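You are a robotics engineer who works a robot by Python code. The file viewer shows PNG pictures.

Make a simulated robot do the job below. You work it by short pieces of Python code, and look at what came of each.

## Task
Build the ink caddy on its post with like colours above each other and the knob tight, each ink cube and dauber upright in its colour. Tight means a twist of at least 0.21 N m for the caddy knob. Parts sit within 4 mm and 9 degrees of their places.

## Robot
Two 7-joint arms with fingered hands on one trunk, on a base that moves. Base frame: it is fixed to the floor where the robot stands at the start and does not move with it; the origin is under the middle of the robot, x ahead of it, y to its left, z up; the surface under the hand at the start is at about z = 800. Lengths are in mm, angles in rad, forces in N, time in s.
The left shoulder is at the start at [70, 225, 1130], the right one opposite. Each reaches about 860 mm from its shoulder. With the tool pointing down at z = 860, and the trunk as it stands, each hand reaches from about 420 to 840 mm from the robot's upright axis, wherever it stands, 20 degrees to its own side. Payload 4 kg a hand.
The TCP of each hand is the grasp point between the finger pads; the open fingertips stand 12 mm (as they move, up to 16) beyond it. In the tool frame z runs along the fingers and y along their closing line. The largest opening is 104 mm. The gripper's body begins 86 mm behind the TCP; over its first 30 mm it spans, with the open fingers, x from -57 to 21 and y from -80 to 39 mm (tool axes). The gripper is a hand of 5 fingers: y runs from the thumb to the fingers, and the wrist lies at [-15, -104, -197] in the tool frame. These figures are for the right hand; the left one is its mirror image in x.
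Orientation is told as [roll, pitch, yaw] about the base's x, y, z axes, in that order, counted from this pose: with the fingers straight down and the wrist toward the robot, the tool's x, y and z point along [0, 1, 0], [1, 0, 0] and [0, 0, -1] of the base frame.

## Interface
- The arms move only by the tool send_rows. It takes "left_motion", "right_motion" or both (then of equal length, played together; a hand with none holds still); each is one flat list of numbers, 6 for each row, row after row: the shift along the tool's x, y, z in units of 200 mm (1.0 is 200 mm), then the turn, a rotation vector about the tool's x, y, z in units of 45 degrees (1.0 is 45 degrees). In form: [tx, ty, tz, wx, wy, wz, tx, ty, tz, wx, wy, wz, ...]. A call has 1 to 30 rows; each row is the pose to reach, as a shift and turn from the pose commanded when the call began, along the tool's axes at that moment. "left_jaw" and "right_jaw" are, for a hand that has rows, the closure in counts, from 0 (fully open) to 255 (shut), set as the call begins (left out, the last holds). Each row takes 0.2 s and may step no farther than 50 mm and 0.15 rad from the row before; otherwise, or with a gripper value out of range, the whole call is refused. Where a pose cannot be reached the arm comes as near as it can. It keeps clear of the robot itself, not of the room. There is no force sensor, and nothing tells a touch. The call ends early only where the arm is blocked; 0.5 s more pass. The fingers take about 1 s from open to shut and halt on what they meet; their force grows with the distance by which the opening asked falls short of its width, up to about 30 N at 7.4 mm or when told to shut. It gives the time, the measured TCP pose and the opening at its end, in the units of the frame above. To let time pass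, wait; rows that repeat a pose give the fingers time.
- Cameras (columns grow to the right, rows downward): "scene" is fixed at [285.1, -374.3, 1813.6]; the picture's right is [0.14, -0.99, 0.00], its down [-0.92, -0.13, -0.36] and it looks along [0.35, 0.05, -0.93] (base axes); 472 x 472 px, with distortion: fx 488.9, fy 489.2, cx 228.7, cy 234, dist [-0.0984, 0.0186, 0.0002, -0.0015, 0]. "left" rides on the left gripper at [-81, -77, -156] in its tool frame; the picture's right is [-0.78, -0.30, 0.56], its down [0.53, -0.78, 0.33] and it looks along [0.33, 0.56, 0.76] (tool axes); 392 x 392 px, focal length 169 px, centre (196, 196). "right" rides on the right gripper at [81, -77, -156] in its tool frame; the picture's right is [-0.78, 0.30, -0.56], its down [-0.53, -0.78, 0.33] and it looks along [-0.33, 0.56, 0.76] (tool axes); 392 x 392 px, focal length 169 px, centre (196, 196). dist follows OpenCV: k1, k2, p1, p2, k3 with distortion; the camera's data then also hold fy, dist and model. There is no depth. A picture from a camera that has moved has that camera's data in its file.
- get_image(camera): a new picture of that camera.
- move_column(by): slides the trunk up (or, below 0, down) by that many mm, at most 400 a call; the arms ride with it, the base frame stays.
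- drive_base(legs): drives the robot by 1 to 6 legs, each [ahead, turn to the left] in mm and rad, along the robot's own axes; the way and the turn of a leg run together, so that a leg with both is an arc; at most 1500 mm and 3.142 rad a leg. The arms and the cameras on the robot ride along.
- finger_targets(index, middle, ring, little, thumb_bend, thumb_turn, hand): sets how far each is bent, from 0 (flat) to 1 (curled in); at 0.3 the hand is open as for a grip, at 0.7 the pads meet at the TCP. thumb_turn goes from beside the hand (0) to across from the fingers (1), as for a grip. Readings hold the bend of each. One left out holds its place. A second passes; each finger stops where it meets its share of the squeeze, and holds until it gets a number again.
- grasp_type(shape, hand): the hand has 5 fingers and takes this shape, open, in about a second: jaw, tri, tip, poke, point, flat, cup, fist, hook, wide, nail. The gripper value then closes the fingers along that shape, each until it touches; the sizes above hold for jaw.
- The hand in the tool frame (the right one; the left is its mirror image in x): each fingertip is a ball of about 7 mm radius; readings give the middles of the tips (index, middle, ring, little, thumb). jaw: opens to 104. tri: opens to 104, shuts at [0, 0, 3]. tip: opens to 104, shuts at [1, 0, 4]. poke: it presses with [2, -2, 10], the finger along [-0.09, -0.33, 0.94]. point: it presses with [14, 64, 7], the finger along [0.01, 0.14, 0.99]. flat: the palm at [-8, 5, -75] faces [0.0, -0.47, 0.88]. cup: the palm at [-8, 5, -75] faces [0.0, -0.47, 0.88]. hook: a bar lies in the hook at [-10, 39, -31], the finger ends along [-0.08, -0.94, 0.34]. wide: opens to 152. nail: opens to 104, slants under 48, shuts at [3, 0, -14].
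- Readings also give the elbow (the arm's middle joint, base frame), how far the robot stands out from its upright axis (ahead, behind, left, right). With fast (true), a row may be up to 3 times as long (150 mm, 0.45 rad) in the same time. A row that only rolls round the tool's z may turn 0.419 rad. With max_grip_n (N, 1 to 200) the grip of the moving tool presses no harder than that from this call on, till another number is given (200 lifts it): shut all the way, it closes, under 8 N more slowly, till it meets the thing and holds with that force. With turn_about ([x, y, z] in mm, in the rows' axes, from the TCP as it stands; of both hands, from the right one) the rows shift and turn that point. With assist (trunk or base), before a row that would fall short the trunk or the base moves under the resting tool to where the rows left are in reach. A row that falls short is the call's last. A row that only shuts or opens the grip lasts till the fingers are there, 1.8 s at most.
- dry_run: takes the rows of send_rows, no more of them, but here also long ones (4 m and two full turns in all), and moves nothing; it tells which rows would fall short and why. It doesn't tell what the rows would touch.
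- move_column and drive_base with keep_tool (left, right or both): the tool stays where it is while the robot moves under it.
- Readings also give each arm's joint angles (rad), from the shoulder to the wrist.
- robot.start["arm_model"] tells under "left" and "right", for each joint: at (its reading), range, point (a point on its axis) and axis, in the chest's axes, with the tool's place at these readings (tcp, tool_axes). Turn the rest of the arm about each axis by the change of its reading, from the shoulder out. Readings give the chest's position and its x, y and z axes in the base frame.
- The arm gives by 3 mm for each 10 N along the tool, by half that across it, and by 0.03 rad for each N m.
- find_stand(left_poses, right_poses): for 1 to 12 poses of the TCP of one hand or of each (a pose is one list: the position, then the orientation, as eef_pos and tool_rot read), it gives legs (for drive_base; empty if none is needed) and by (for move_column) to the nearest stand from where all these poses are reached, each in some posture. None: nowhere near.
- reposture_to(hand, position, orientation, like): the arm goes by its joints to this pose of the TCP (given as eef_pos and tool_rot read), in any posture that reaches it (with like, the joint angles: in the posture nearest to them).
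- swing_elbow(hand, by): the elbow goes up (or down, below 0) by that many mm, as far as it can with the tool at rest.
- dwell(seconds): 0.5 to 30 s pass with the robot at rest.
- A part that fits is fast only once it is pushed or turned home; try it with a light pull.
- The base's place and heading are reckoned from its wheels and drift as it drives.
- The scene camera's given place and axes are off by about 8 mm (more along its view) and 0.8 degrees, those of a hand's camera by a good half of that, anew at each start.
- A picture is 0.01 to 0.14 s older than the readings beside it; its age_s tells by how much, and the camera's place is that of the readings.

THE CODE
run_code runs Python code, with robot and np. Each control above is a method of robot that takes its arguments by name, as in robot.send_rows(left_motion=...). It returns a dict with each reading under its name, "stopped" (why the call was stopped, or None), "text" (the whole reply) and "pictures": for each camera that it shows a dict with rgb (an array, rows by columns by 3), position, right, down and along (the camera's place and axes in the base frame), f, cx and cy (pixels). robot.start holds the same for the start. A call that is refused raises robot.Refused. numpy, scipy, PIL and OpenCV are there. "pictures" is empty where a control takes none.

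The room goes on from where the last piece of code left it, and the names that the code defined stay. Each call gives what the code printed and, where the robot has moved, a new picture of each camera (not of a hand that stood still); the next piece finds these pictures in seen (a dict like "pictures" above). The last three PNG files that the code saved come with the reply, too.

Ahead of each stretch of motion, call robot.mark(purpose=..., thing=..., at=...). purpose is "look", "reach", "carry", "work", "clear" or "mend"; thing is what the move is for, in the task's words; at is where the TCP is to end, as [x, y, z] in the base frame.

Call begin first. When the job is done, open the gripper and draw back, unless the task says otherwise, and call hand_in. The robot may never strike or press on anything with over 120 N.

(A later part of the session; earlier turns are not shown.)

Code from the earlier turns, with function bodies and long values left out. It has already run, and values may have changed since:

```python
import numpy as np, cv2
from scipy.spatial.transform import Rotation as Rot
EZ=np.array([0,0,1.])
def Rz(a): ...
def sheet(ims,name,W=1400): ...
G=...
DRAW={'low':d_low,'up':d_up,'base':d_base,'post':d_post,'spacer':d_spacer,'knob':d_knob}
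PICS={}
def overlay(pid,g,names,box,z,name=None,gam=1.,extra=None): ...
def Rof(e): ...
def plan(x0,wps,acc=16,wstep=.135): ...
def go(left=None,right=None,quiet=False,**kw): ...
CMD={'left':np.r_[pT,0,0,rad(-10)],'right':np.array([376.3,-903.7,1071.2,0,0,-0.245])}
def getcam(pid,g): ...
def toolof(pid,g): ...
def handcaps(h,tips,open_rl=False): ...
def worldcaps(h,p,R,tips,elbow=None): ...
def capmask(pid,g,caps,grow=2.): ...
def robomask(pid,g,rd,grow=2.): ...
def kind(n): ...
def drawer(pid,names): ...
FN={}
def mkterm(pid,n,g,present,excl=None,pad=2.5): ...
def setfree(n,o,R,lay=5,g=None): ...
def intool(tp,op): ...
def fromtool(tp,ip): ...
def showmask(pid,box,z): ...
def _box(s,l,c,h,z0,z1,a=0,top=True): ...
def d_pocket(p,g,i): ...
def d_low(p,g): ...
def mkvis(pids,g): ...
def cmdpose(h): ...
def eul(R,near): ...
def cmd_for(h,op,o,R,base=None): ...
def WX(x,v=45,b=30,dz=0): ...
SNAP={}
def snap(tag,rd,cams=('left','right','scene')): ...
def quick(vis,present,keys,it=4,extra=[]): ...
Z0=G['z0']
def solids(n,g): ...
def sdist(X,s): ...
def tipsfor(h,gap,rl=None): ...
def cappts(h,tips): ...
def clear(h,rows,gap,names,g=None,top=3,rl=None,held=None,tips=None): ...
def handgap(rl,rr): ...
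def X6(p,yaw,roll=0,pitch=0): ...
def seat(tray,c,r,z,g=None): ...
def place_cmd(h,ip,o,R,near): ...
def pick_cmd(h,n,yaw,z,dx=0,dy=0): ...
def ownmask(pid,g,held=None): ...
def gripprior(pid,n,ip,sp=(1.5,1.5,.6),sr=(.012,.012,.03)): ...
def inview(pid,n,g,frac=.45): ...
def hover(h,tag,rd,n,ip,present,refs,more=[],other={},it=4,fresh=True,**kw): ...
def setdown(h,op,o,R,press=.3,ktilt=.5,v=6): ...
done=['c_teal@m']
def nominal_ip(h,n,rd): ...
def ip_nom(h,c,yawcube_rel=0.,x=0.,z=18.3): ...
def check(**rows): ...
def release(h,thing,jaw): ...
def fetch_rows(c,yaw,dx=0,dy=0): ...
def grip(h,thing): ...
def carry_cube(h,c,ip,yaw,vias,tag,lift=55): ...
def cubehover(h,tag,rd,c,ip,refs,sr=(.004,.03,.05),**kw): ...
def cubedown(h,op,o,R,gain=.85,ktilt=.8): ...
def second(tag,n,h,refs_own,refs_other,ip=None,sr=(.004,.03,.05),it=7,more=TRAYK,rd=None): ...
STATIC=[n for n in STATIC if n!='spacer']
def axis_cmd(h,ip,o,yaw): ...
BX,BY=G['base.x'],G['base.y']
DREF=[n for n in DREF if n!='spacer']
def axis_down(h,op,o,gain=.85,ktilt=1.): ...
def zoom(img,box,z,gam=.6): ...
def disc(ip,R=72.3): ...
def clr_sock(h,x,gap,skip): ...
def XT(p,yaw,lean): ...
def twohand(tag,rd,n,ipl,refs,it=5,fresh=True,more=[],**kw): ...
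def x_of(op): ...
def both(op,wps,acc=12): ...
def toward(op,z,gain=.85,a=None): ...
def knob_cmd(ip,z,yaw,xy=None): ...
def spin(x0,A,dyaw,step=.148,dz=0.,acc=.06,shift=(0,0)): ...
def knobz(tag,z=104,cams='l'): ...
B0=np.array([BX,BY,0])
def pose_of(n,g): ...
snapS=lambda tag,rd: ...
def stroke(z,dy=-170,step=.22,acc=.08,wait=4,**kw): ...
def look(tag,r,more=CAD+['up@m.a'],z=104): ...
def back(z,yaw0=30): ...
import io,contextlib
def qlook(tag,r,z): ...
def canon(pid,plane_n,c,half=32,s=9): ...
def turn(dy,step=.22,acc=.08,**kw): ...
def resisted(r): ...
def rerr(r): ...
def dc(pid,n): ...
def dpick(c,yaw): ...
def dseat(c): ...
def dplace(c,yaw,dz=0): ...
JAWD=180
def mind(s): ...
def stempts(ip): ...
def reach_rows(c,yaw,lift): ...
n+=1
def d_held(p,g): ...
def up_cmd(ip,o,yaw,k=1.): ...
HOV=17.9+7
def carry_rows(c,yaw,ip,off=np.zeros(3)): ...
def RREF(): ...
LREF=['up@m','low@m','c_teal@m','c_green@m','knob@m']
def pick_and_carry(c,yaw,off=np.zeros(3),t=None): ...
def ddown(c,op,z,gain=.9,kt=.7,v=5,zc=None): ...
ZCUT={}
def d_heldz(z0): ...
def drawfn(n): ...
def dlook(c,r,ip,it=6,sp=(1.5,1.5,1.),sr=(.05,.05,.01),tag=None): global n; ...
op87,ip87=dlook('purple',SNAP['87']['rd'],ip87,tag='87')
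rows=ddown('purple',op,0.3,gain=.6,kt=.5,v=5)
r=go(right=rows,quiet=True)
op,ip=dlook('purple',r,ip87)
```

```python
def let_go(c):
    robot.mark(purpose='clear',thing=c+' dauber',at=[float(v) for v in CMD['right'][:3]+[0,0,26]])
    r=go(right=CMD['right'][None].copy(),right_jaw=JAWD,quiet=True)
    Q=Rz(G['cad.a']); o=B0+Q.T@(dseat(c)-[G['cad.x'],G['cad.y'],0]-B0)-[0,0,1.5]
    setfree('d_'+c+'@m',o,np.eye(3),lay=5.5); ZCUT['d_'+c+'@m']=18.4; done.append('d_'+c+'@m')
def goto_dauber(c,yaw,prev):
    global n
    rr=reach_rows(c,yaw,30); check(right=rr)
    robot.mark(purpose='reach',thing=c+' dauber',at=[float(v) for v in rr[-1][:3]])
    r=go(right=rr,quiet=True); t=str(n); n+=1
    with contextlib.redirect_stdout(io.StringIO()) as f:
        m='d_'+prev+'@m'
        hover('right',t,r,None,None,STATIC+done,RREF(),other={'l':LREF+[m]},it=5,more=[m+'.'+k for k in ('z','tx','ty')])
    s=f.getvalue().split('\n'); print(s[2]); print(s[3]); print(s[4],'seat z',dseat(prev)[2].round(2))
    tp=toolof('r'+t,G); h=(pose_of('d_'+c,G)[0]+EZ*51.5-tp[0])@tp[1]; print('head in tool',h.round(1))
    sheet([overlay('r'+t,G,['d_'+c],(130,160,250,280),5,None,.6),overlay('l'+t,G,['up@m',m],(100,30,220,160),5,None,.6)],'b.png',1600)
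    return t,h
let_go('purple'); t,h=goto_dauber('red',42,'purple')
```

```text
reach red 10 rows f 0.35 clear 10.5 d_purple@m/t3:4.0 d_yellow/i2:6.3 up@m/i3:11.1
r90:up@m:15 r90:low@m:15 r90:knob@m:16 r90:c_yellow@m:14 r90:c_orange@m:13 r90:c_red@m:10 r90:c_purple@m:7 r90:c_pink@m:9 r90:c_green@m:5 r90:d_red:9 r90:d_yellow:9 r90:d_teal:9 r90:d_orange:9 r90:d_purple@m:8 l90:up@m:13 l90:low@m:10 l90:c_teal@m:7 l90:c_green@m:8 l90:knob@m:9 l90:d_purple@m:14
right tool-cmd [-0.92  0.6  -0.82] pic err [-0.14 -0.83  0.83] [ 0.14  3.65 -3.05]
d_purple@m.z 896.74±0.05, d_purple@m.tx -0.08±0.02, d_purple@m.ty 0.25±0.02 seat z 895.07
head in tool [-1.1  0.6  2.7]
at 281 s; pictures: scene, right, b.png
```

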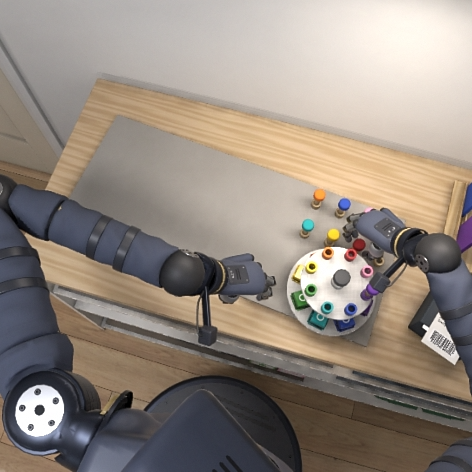

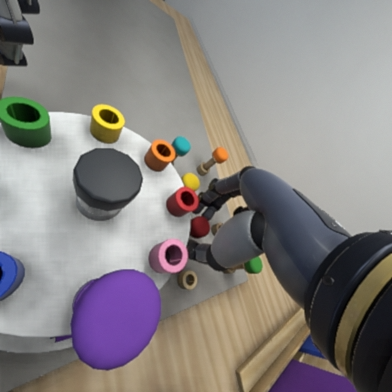

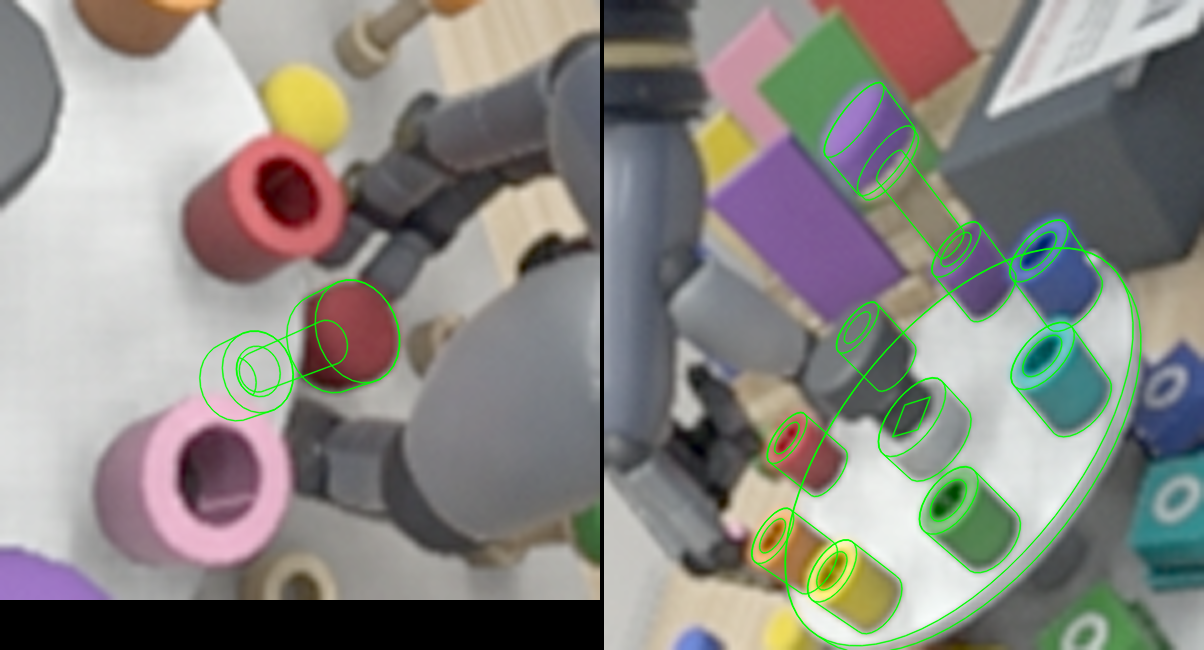

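```python
m='d_purple@m'; z_old=G[m+'.z']
sd=quick({'l'+t:[m,'up@m']},STATIC+done,[m+'.z']+[k for k in SNAP[t]['ks'] if k[1]=='l'],it=6); print('left camera alone',G[m+'.z']-dseat('purple')[2])
op,ip=pick_and_carry('red',42,t=t); ipH=ip
```

```text
l90:d_purple@m:12 l90:up@m:13
left camera alone 2.3883709586186797
gap 17.2 [[9.6, 14.2, 5.1], [-9.7, 16.0, 3.2], [0.3, -18.0, 3.4]]
carry red 8 rows top 8 f 0.0 clear 9.8 up@m/held:6.9 low@m/held:9.6 d_yellow/i2:11.6 (148, 7, 'palm', 'i2')
gap 15.1 err [-2.6  0.4 -1.1]
['r91:up@m:15', 'r91:d_red@91:10', 'l91:d_red@91:18', 'l91:up@m:12'] right tool-cmd [-1.59 -0.32  0.15] pic e   held in tool [-1.31 -2.41 53.81] turned in grip (deg) [-0.87 -0.16 -0.4 ] tilt [-0.14  0.36]
  tip from its seat [-2.67 -0.94 25.34] | axis at the socket mouth [-2.67 -0.94] | head in tool [-0.9 -0.3  1.9]
at 284 s; pictures: scene, right, a.png
```

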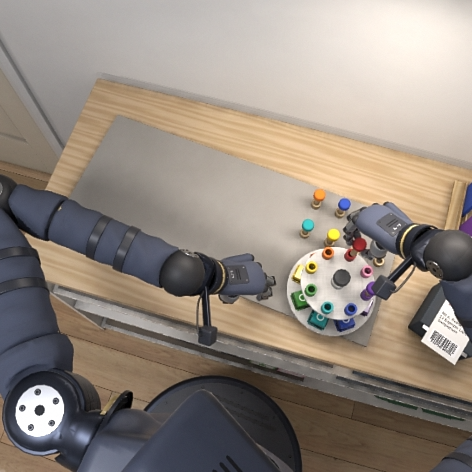

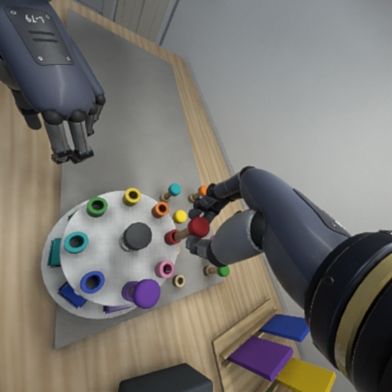

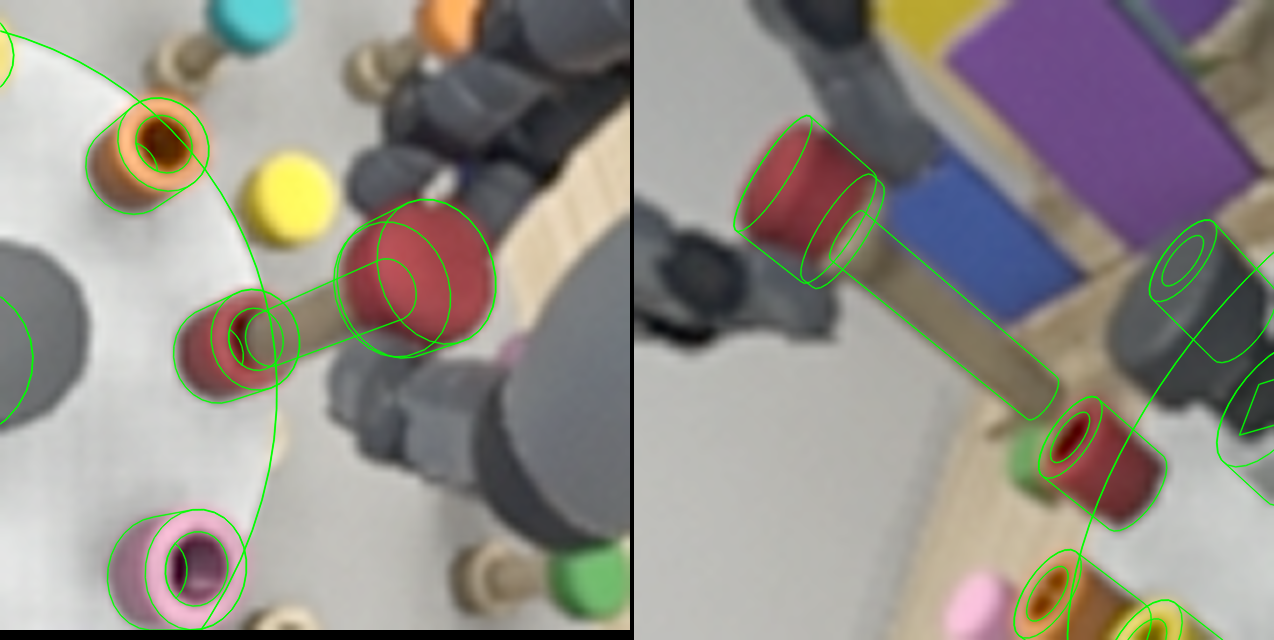

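```python
opR,ipR=op,ip
m='d_purple@m'; print(ZCUT[m],pose_of(m,G)[0]-dseat('purple'))
for pid in ('r90','l90','r91','l91'):
    G[m+'.z']=dseat('purple')[2]; G[m+'.tx']=G[m+'.ty']=0
    with contextlib.redirect_stdout(io.StringIO()): sd=quick({pid:[m]},STATIC+done,[m+'.z',m+'.tx',m+'.ty'] if pid[0]=='r' and 0 else [m+'.z'],it=8)
    print(pid,round(G[m+'.z']-dseat('purple')[2],2),round(sd[m+'.z'],2))
def side(pid,o,zc=35):
    im=canon(pid,None,o+EZ*zc,36,7)[:,140:364].copy()
    for z,col in ((0,(255,255,0)),(17.9,(0,255,255)),(46.67,(0,255,0)),(58.64,(0,255,0))): cv2.line(im,(0,int((36-z+zc)*7)),(224,int((36-z+zc)*7)),col,1)
    return im
sheet([side('l90',dseat('purple')),side('l91',dseat('purple')),side('l89',dseat('purple')),side('l91',opR[0]),side('l51',np.array([G['d_red.x'],G['d_red.y'],Z0])),side('l50',np.array([G['d_yellow.x'],G['d_yellow.y'],Z0]))],'a.png',1400)
```

```text
18.4 [0.   0.   2.39]
r90 0.46 0.06
l90 2.52 0.12
r91 2.64 0.22
l91 2.52 0.12
at 284 s; pictures: a.png
```

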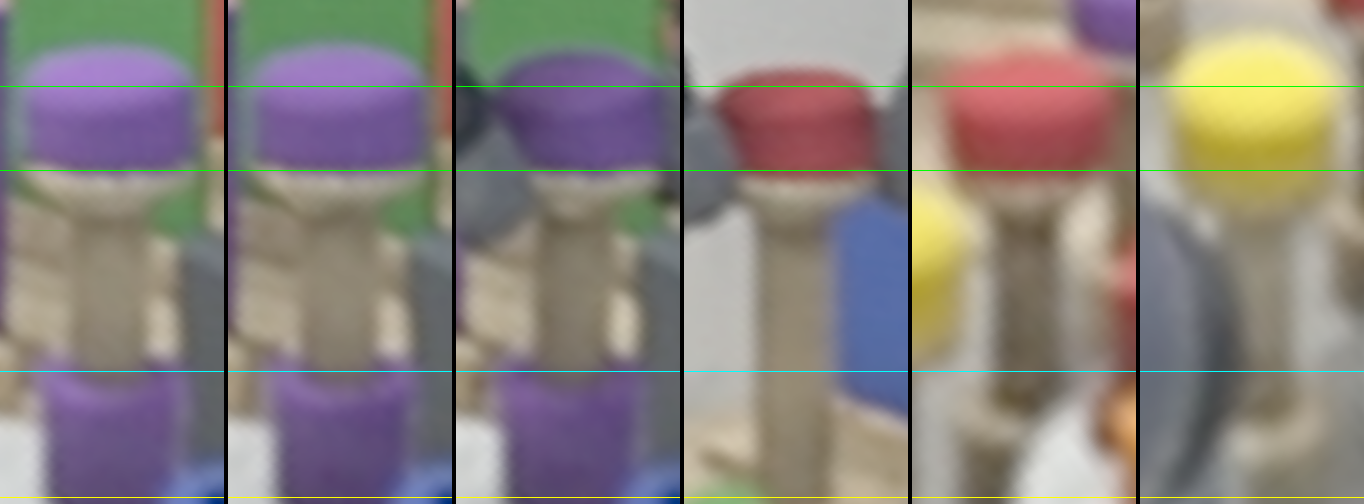

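```python
def side2(pid,o,zc=30,half=38,s=11,gam=1):
    im=canon(pid,None,o+EZ*zc,half,s)[:,(half-18)*s:(half+18)*s].copy()
    for z in range(-5,68,5):
        y=int((half-z+zc)*s); cv2.line(im,(0,y),(30 if z%10 else 60,y),(255,255,0),1)
        if z%10==0: cv2.putText(im,str(z),(62,y+4),0,.45,(255,255,0))
    c=getcam(pid,G); print(pid,'elev at tip/head',[round(np.degrees(np.arctan2(c.p[2]-o[2]-z,np.linalg.norm((c.p-o)[:2]))),1) for z in (0,47)])
    return im
sheet([side2('l91',opR[0]),side2('l87',op87[0]),side2('l91',dseat('purple')),side2('r54',np.array([G['d_pink.x'],G['d_pink.y'],Z0]))],'a.png',1700)
```

```text
l91 elev at tip/head [np.float64(20.3), np.float64(12.4)]
l87 elev at tip/head [np.float64(20.7), np.float64(12.5)]
l91 elev at tip/head [np.float64(24.9), np.float64(17.2)]
r54 elev at tip/head [np.float64(36.0), np.float64(28.7)]
at 284 s; pictures: a.png
```

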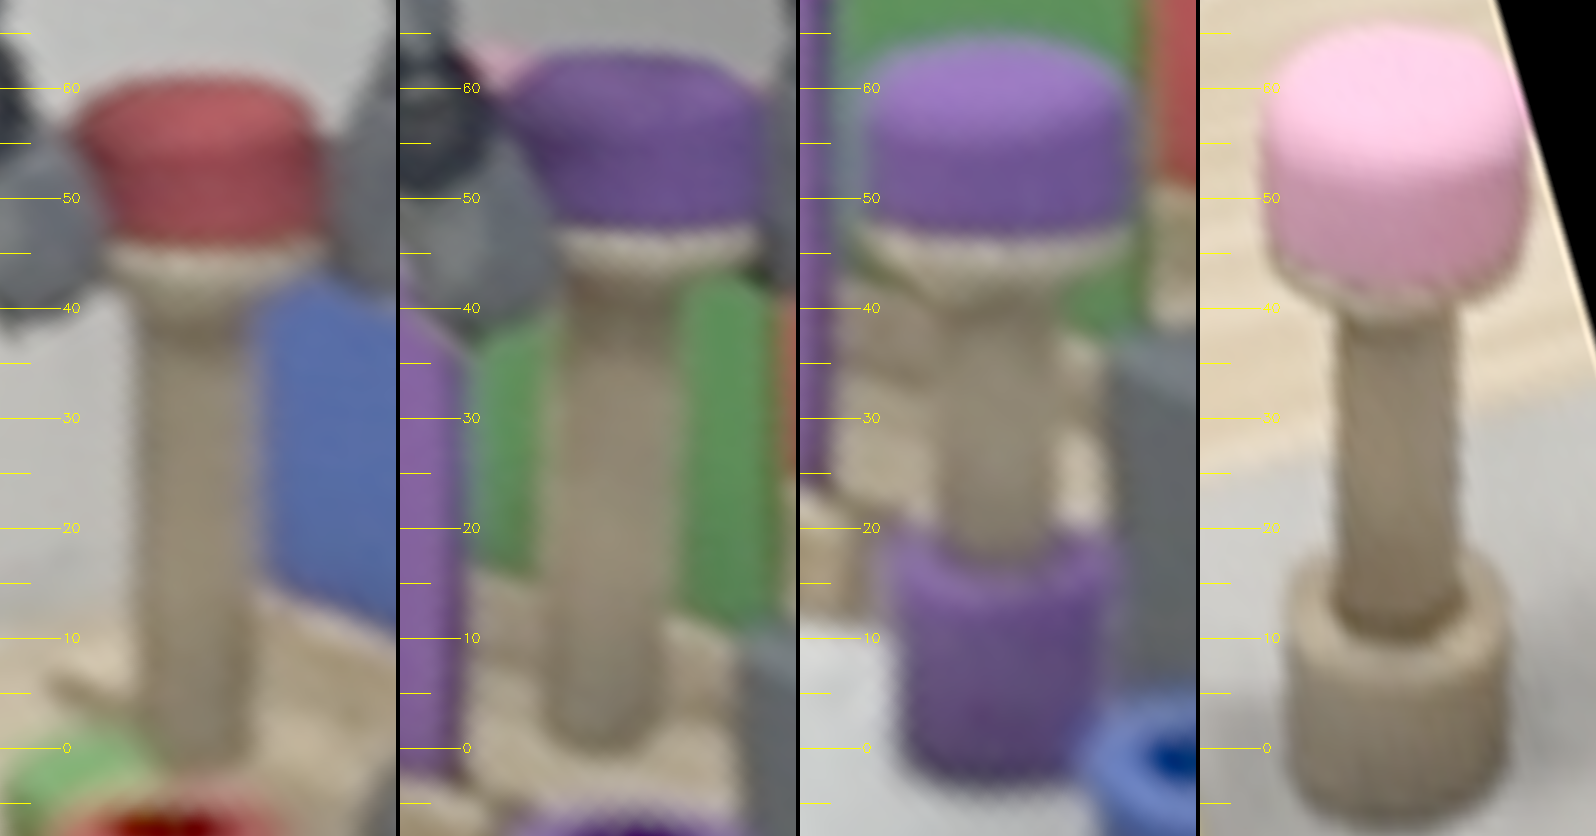

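```python
def d_heldz(z0):
    def f(p,g):
        p.cyl('m',(0,0),g['da_r'],z0,43,top=False); p.cyl('w',(0,0),8.2,43,45.8,top=False); p.cyl('w',(0,0),11.0,45.8,48.6,top=False); p.cyl('h',(0,0),g['da_R'],48.6,60.0)
    return f
for pid in ('r90','l90','r91','l91'):
    G[m+'.z']=dseat('purple')[2]
    with contextlib.redirect_stdout(io.StringIO()): sd=quick({pid:[m]},STATIC+done,[m+'.z'],it=8)
    print(pid,round(G[m+'.z']-dseat('purple')[2],2),round(sd[m+'.z'],2))
G[m+'.z']=dseat('purple')[2]+.3
def dlook(c,r,ip,it=6,sp=(1.5,1.5,.7),sr=(.04,.04,.01),tag=None):
    global n
    t=tag or str(n); n+=tag is None
    zt=(np.array(r['right_eef_pos'])+Rof(np.array(r['right_tool_rot']))@ip[0]-dseat(c))[2]+.7; ZCUT['d_'+c+'@'+t]=max(.5,17.9-zt-.5)
    for k in range(2):
        with contextlib.redirect_stdout(io.StringIO()) as f:
            op,ip2=hover('right',t,r,'d_'+c,ip,STATIC+done,RREF(),other={'l':['held']+LREF},it=it,sp=sp,sr=sr,fresh=(k==0 and tag is None))
        if k==0 and np.linalg.norm(ip2[0]-ip[0])<1.2: break
        ip=(ip2[0]*[.8,.8,0]+ip[0]*[.2,.2,1],ip2[1])
    s=f.getvalue().split('\n'); print([w for w in s[0].split() if '@'+t in w or 'up@m' in w],s[1][:40],s[2])
    e=op[0]-dseat(c); print('  tip from its seat',e.round(2),'| axis at the socket mouth',(e+op[1][:,2]*max(0,17.9-e[2]))[:2].round(2),'| head in tool',(ip2[0]+ip2[1][:,2]*52).round(1))
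    ims=[]
    for k,hw,z in (('r',45,7),('l',40,8)):
        u=getcam(k+t,G)(op[0]+op[1][:,2]*22)[0].astype(int); box=(max(0,u[0]-hw),max(0,u[1]-hw),u[0]+hw,u[1]+hw); ims.append(overlay(k+t,G,['up@m','d_'+c+'@'+t],box,z,None,.7))
    sheet(ims,'a.png',1400); return op,ip2
op,ip=dlook('red',SNAP['91']['rd'],(ipR[0]*[1,1,0]+[0,0,54.2],ipR[1]),tag='91'); ipH=ip
def let_go(c):
    robot.mark(purpose='clear',thing=c+' dauber',at=[float(v) for v in CMD['right'][:3]+[0,0,26]])
    r=go(right=CMD['right'][None].copy(),right_jaw=JAWD,quiet=True)
    Q=Rz(G['cad.a']); o=B0+Q.T@(dseat(c)-[G['cad.x'],G['cad.y'],0]-B0)
    setfree('d_'+c+'@m',o,np.eye(3),lay=5.5); ZCUT['d_'+c+'@m']=17.4; done.append('d_'+c+'@m')
_solids0=solids if '_solids0' not in globals() else _solids0
def solids(n_,g):
    S=_solids0(n_,g)
    if n_[:2]=='d_': s=S[0]; S[0]=s[:4]+(s[4]-3,s[5]+2)+s[6:]
    return S
```

```text
r90 0.03 0.06
l90 1.2 0.16
r91 1.07 0.22
l91 1.28 0.17
['r91:up@m:15', 'r91:d_red@91:10', 'l91:d_red@91:17', 'l91:up@m:12'] right tool-cmd [-1.77 -0.41  0.23] pic e   held in tool [-2.53 -1.59 55.02] turned in grip (deg) [-0.27 -0.13 -0.43] tilt [-0.67 -1.38]
  tip from its seat [-1.31 -1.34 24.23] | axis at the socket mouth [-1.31 -1.34] | head in tool [-0.8 -0.2  3.1]
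at 284 s; pictures: a.png
```

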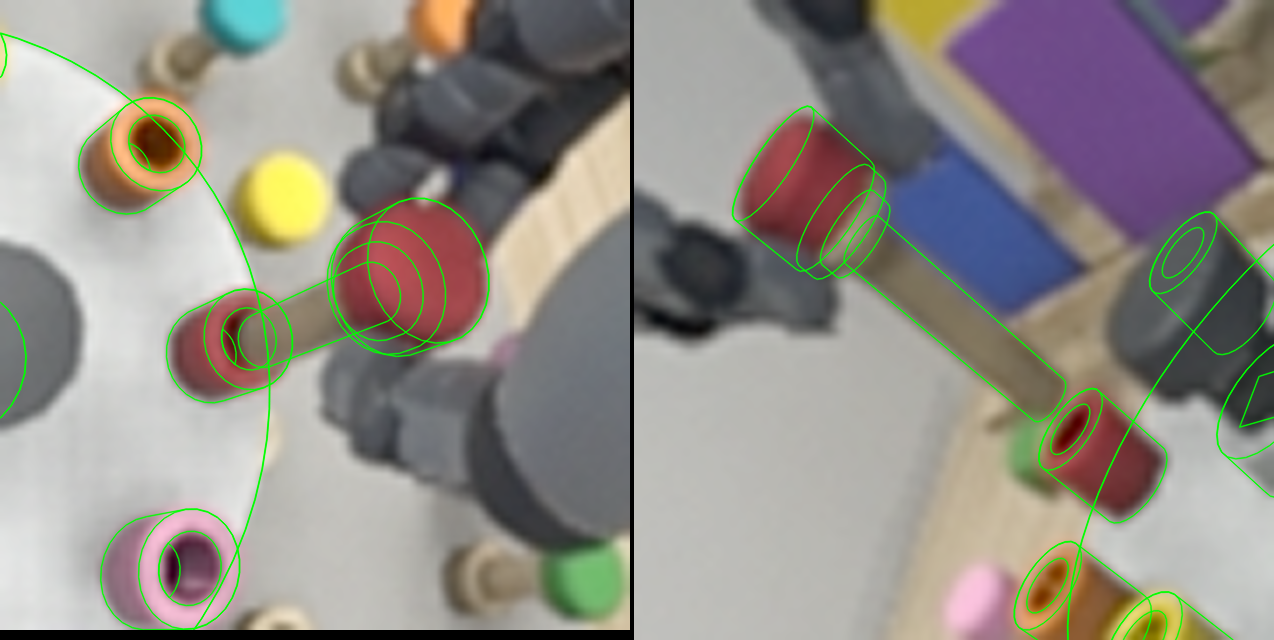

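```python
def rz(r): return r['right_eef_pos'][2]-CMD['right'][2]
def insert(c,op,ip,e0):
    robot.mark(purpose='carry',thing=c+' dauber',at=[float(v) for v in CMD['right'][:3]-[0,0,op[0][2]-dseat(c)[2]]])
    z1=op[0][2]-dseat(c)[2]; c0=CMD['right'][2]
    r=go(right=ddown(c,op,12.5,v=4),quiet=True); print('err',(np.array(r['right_eef_pos'])-CMD['right'][:3]).round(1),'gap',r['right_finger_gap'])
    op2,ip2=dlook(c,r,ip)
    moved=(ip2[0]+ip2[1][:,2]*52)-(ip[0]+ip[1][:,2]*52); e=op2[0]-dseat(c); mouth=(e+op2[1][:,2]*max(0,17.9-e[2]))[:2]
    ok=rz(r)-e0<2.8 and np.linalg.norm(moved)<2 and e[2]<15.5 and np.linalg.norm(mouth)<2.6
    if not ok: print('NOT IN?',moved,e); return False,op2,ip2
    r=go(right=ddown(c,op2,0.2,gain=.4,kt=.3,v=6),quiet=True); print('err',(np.array(r['right_eef_pos'])-CMD['right'][:3]).round(1))
    op3,ip3=dlook(c,r,ip)
    return (op3[0]-dseat(c))[2]<3.5,op3,ip3
op=(op[0]+[-.6,.2,0],op[1])
ok,op,ip=insert('red',op,ip,-1.1); print(ok)
```

```text
err [-1.1  0.  -1.1] gap 15.8
['r92:up@m:15', 'r92:d_red@92:10', 'l92:d_red@92:13', 'l92:up@m:10'] right tool-cmd [-1.5  -0.84  0.28] pic e   held in tool [-1.42 -0.57 54.57] turned in grip (deg) [-0.79 -0.4  -0.14] tilt [ 1.43 -1.22]
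  tip from its seat [ 1.06  0.74 13.03] | axis at the socket mouth [0.96 0.62] | head in tool [-0.5 -0.5  2.6]
err [-0.9 -0.3  0.5]
['r93:up@m:13', 'r93:d_red@93:12', 'l93:d_red@93:14', 'l93:up@m:11'] right tool-cmd [-0.88 -0.53  1.11] pic e   held in tool [ 0.57 -2.49 55.04] turned in grip (deg) [ 0.69  1.51 -0.34] tilt [1.66 3.41]
  tip from its seat [-1.57  1.37  0.54] | axis at the socket mouth [-0.53  0.87] | head in tool [-1.2  0.3  3.1]
True
at 287 s; pictures: scene, right, a.png
```

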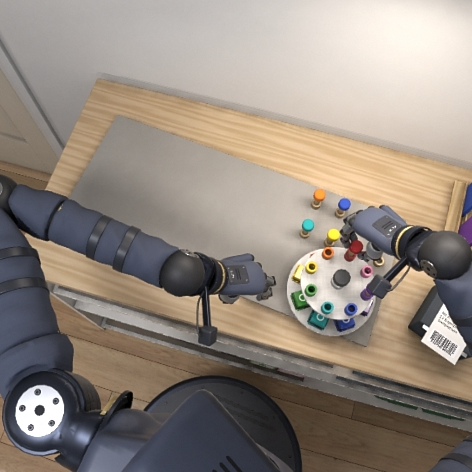

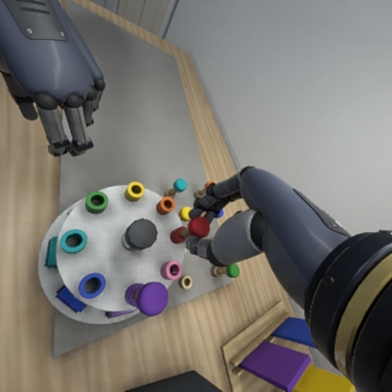

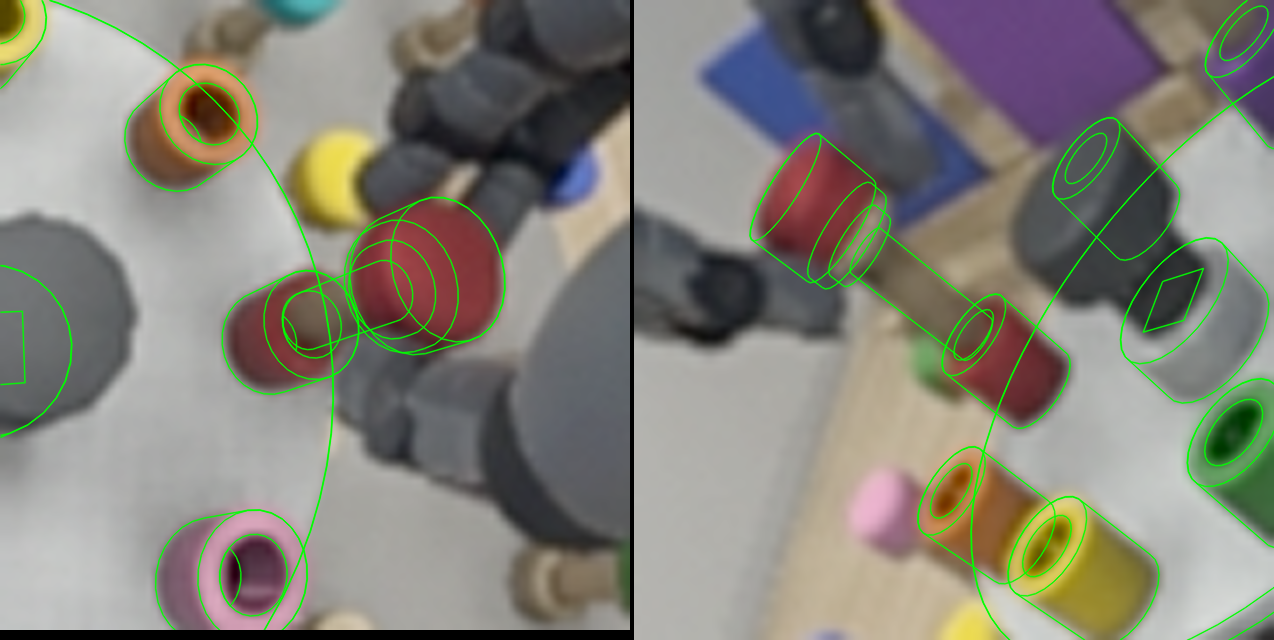

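```python
def reach_rows(c,yaw,lift):
    x0=CMD['right']; xe=dpick(c,yaw); others=[m for m in STATIC+done if m!='d_'+c]; best=None
    for f,over in ((.35,0),(.5,0),(.65,0),(.8,0),(1.,0),(1.,10),(1.,20)):
        out=(xe-[BX,BY,0,0,0,0])*[1,1,0,0,0,0]; out/=np.linalg.norm(out)
        xm=x0+f*(xe-x0)+over*out; xm[2]=x0[2]+lift; xm[3:]=x0[3:]+min(1,f+.1)*(xe-x0)[3:]
        wp=[WX(x0,16,10,dz=lift),WX(xm,40,45),WX(xe+.5*over*out,30,14,dz=34),WX(xe,11)]
        rows=plan(x0,wp,acc=14); fine=np.vstack([a+(b-a)*np.linspace(0,1,4)[:-1,None] for a,b in zip(np.r_[x0[None],rows[:-1]],rows)])
        m=(fine[:,2]>xe[2]+26)&(np.linalg.norm(fine[:,:2]-x0[:2],axis=1)>6)
        d=mind(clear('right',fine[m],31,STATIC+done))
        if best is None or d>best[0]: best=(d,rows,f,over)
        if d>9: break
    print('reach',c,len(best[1]),'rows f',best[2:],'clear %.1f'%best[0],clear('right',best[1],31,others),handgap(CMD['left'],best[1])); assert best[0]>6; return best[1]
let_go('red'); t,h=goto_dauber('yellow',84,'red')
```

```text
reach yellow 13 rows f (0.65, 0) clear 11.5 d_red@m/t3:1.5 d_teal/m2:4.2 c_red@m/t3:18.3 (129, 11, 'm1', 'i1')
r94:up@m:18 r94:low@m:19 r94:knob@m:20 r94:c_teal@m:24 r94:c_yellow@m:26 r94:c_orange@m:11 r94:c_red@m:11 r94:c_purple@m:9 r94:c_pink@m:13 r94:c_green@m:18 r94:d_green:10 r94:d_pink:11 r94:d_yellow:6 l94:up@m:14 l94:low@m:10 l94:c_teal@m:7 l94:c_green@m:9 l94:knob@m:13 l94:d_red@m:14
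right tool-cmd [ 0.4  -1.7  -1.86] pic err [ 0.38 -0.41  0.56] [ 4.64  1.66 -4.6 ]
d_red@m.z 895.64±0.09, d_red@m.tx 0.13±0.08, d_red@m.ty 0.12±0.06 seat z 895.22
head in tool [0.6 2.  1.7]
at 291 s; pictures: scene, right, b.png
```

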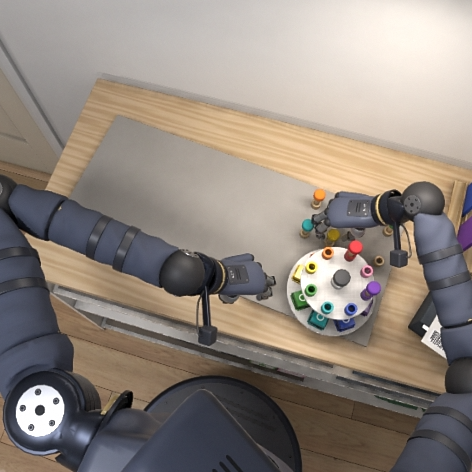

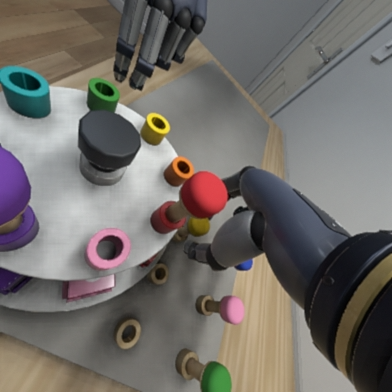

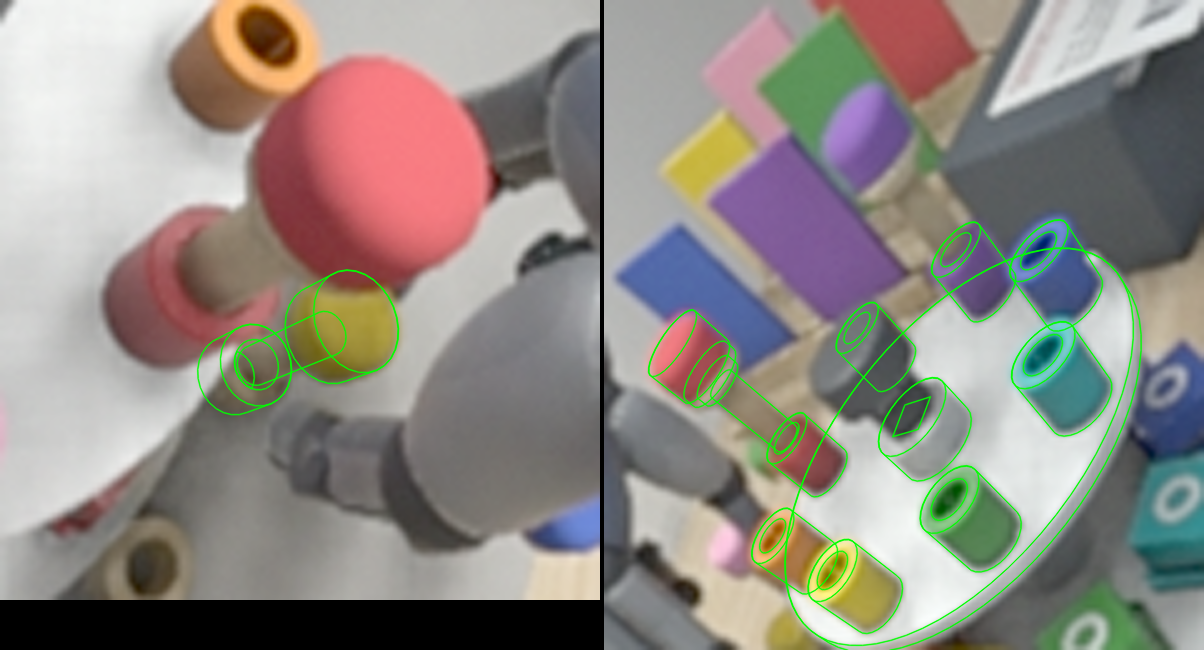

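```python
def pick_and_carry(c,yaw,t,h,off=np.zeros(3)):
    d=h-[0,.4,3.0]; x=CMD['right'].copy(); p0=np.array(SNAP[t]['rd']['right_eef_pos'])
    robot.mark(purpose='reach',thing=c+' dauber',at=[float(v) for v in x[:3]])
    if np.linalg.norm(d)>1.7:
        x[:3]+=Rof(x[3:])@d*.8; r=go(right=np.repeat(x[None],5,0),right_jaw=255,max_grip_n=12,quiet=True)
    else: r=go(right=x[None],right_jaw=255,max_grip_n=12,quiet=True)
    print('gap',r['right_finger_gap'],[r['right_fingertips'][i] for i in (0,1,4)]); assert 9<r['right_finger_gap']<23
    tp=toolof('r'+t,G); tp=(tp[0]+np.array(r['right_eef_pos'])-p0,tp[1]); ip=intool(tp,(pose_of('d_'+c,G)[0],np.eye(3)))
    for L in (STATIC,DREF): L.remove('d_'+c)
    rows=carry_rows(c,yaw,ip,off); check(right=rows)
    robot.mark(purpose='carry',thing=c+' dauber',at=[float(v) for v in rows[-1][:3]-[0,0,HOV]])
    r=go(right=rows,quiet=True); print('gap',r['right_finger_gap'],'err',(np.array(r['right_eef_pos'])-CMD['right'][:3]).round(1))
    return (*dlook(c,r,ip),rz(r))
op,ip,e0=pick_and_carry('yellow',84,t,h)
```

```text
gap 17.0 [[8.9, 14.8, 3.3], [-9.7, 16.9, 4.0], [-0.1, -16.7, 2.0]]
carry yellow 9 rows top 8 f 0.0 clear 14.9 up@m/held:7.3 d_teal/m2:11.3 low@m/held:14.8 (51, 8, 'palm', 'i2')
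gap 16.3 err [-0.2  0.9 -0.3]
[] l95 camera-reading [ 1.19  1.   -0.59] [ r95:up@m:17 r95:low@m:16 r95:knob@m:21 r95:c_teal@m:7 r95:c_blue@m:7 r95:c_yellow@m:11 r95:c_orange@m:25 r95:c_red@m:12 r95:c_purple@m:8 r95:c_pink@m:13 r95:c_green@m:8 r95:d_pink:11 r95:d_blue:10 r95:d_orange:11 r95:d_purple@m:10 r95:d_red@m:11 r95:d_yellow@95:12 l95:d_yellow@95:16 l95:up@m:13 l95:low@m:8 l95:c_teal@m:7 l95:c_green@m:7 l95:knob@m:12
  tip from its seat [-0.34 -0.66 25.35] | axis at the socket mouth [-0.34 -0.66] | head in tool [-1.3  1.4  4.6]
at 295 s; pictures: scene, right, a.png
```

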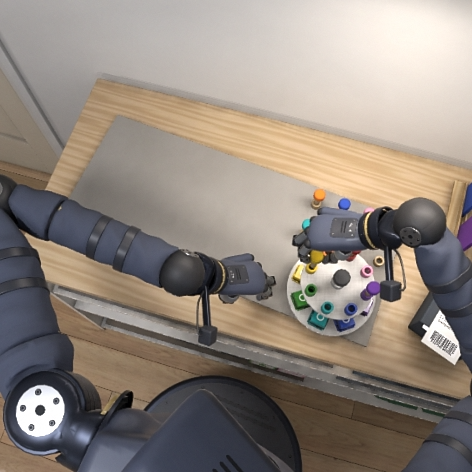

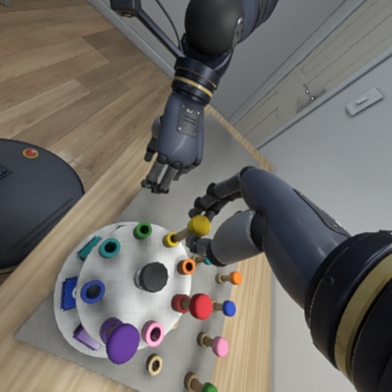

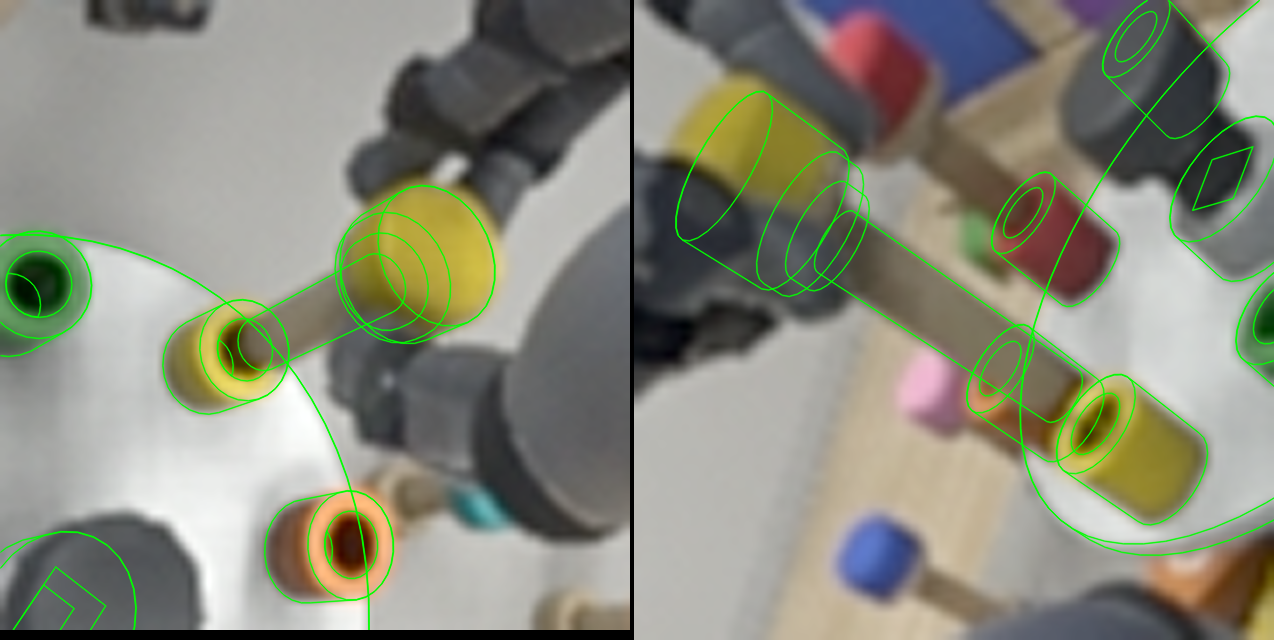

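```python
def dlook(c,r,ip,it=6,sp=(1.5,1.5,.5),sr=(.04,.04,.01),tag=None):
    global n
    t=tag or str(n); n+=tag is None
    zt=(np.array(r['right_eef_pos'])+Rof(np.array(r['right_tool_rot']))@ip[0]-dseat(c))[2]+.7; ZCUT['d_'+c+'@'+t]=max(.5,17.9-zt-.5)
    for k in range(2):
        with contextlib.redirect_stdout(io.StringIO()) as f:
            op,ip2=hover('right',t,r,'d_'+c,ip,STATIC+done,RREF(),other={'l':['held']+LREF},it=it,sp=sp,sr=sr,fresh=(k==0 and tag is None))
        if k==0 and np.linalg.norm(ip2[0]-ip[0])<1.2: break
        ip=(ip2[0]*[.8,.8,0]+ip[0]*[.2,.2,1],ip2[1])
    s=f.getvalue().strip().split('\n')[-3:]; print([w for w in s[0].split() if '@'+t in w or 'up@m' in w],s[1][:35],s[2])
    e=op[0]-dseat(c); print('  tip from its seat',e.round(2),'| axis at the socket mouth',(e+op[1][:,2]*max(0,17.9-e[2]))[:2].round(2),'| head in tool',(ip2[0]+ip2[1][:,2]*52).round(1))
    ims=[]
    for k,hw,z in (('r',45,7),('l',40,8)):
        u=getcam(k+t,G)(op[0]+op[1][:,2]*22)[0].astype(int); box=(max(0,u[0]-hw),max(0,u[1]-hw),u[0]+hw,u[1]+hw); ims.append(overlay(k+t,G,['up@m','d_'+c+'@'+t],box,z,None,.7))
    sheet(ims,'a.png',1400); return op,ip2
ok,op,ip=insert('yellow',op,ip,e0); print(ok)
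```

```text
err [ 0.2 -0.   0. ] gap 16.3
['r96:up@m:15', 'r96:d_yellow@96:12', 'l96:d_yellow@96:11', 'l96:up@m:13'] right tool-cmd [ 0.46 -0.64  0.84]    held in tool [-1.89 -3.34 55.84] turned in grip (deg) [-0.41  0.16 -0.05] tilt [-0.48 -0.68]
  tip from its seat [ 0.31 -0.81 13.76] | axis at the socket mouth [ 0.26 -0.77] | head in tool [-0.5  1.3  4.1]
err [ 2.7  1.6 -0.1]
['r97:up@m:15', 'r97:d_yellow@97:11', 'l97:d_yellow@97:14', 'l97:up@m:12'] right tool-cmd [1.05 0.09 0.42] pic   held in tool [-1.18 -4.26 55.13] turned in grip (deg) [0.8  0.57 0.04] tilt [-0.46  1.18]
  tip from its seat [ 0.12 -0.35  0.42] | axis at the socket mouth [ 0.48 -0.21] | head in tool [-1.4  0.9  3.4]
True
at 298 s; pictures: scene, right, a.png
```

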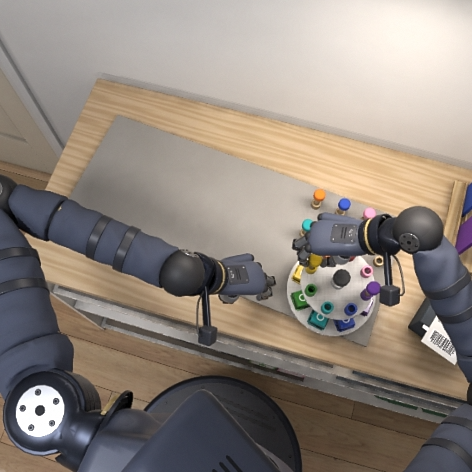

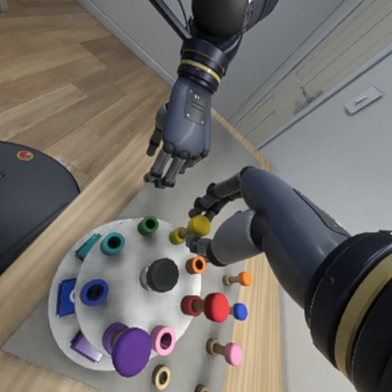

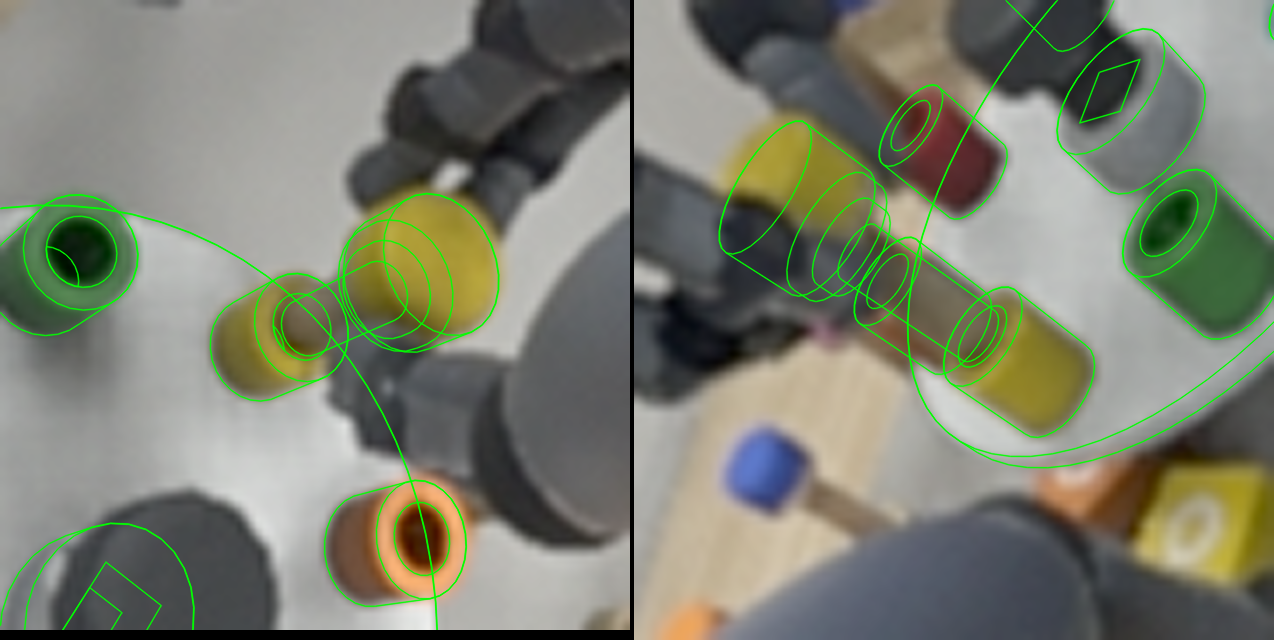

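```python
let_go('yellow'); t,h=goto_dauber('teal',84,'yellow')
assert abs(h[0])<3.5 and abs(h[1])<4.5
def carry_rows(c,yaw,ip,off=np.zeros(3)):
    x0=CMD['right']; xe=up_cmd(ip,dseat(c)+EZ*HOV-off,yaw); names=STATIC+done; best=None; hp=stempts(ip)
    for top in (8,20,32,44,52):
      for f in (.0,.15,.3,.45):
        xa=x0+f*(xe-x0); xa[2]=xe[2]+top; xb=xe.copy(); xb[2]=xe[2]+top
        wp=[WX(x0,16,8,dz=26),WX(xa,40,40),WX(xb,35,min(top,20)),WX(xe,14)]
        rows=plan(x0,wp,acc=14); fine=np.vstack([a+(b-a)*np.linspace(0,1,3)[:-1,None] for a,b in zip(np.r_[x0[None],rows[:-1]],rows)])
        m=(fine[:,2]>x0[2]+20)&(np.linalg.norm(fine[:,:2]-xe[:2],axis=1)>4)
        d=mind(clear('right',fine[m],17,names,held=hp))
        if best is None or (d>best[0] and best[0]<10) or (d>=10 and len(rows)<len(best[1])): best=(d,rows,top,f)
    print('carry',c,len(best[1]),'rows top',best[2],'f',best[3],'clear %.1f'%best[0],clear('right',best[1],17,names,held=hp),handgap(CMD['left'],best[1])); assert best[0]>7; return best[1]
op,ip,e0=pick_and_carry('teal',84,t,h)
```

```text
reach teal 11 rows f (0.35, 0) clear 12.4 d_yellow@m/t3:4.1 knob@m/t3:18.4 up@m/t3:26.0 (47, 0, 'palm', 'i2')
r98:up@m:19 r98:low@m:21 r98:c_yellow@m:6 r98:c_orange@m:5 r98:c_red@m:7 r98:c_pink@m:15 r98:c_green@m:19 r98:d_pink:10 r98:d_blue:10 r98:d_teal:6 r98:d_red@m:7 r98:d_yellow@m:9 l98:up@m:13 l98:low@m:10 l98:c_teal@m:6 l98:c_green@m:8 l98:knob@m:12 l98:d_yellow@m:11
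right tool-cmd [ 0.02 -2.74  0.34] pic err [ 0.36 -0.39  0.79] [ 5.34  4.07 -4.81]
d_yellow@m.z 895.86±0.06, d_yellow@m.tx -0.34±0.07, d_yellow@m.ty 0.12±0.03 seat z 895.61
head in tool [0.3 2.9 4. ]
gap 16.1 [[9.4, 16.8, 4.2], [-8.5, 12.8, 4.1], [-0.5, -17.1, 2.9]]
carry teal 14 rows top 52 f 0.15 clear 15.5 up@m/held:7.1 d_yellow@m/held:15.5 knob@m/held:37.5 (74, 13, 'palm', 'i2')
gap 14.8 err [-1.1 -0.8 -0.1]
['r99:up@m:20', 'r99:d_teal@99:25', 'l99:d_teal@99:9', 'l99:up@m:14'] right tool-cmd [-1.09 -1.21 -0.17]    held in tool [ 2.91 -0.6  55.11] turned in grip (deg) [-1.36  1.28 -0.66] tilt [3.28 2.29]
  tip from its seat [-4.31  1.96 25.01] | axis at the socket mouth [-4.31  1.96] | head in tool [ 0.9 -0.8  3.1]
at 307 s; pictures: scene, right, b.png, a.png
```

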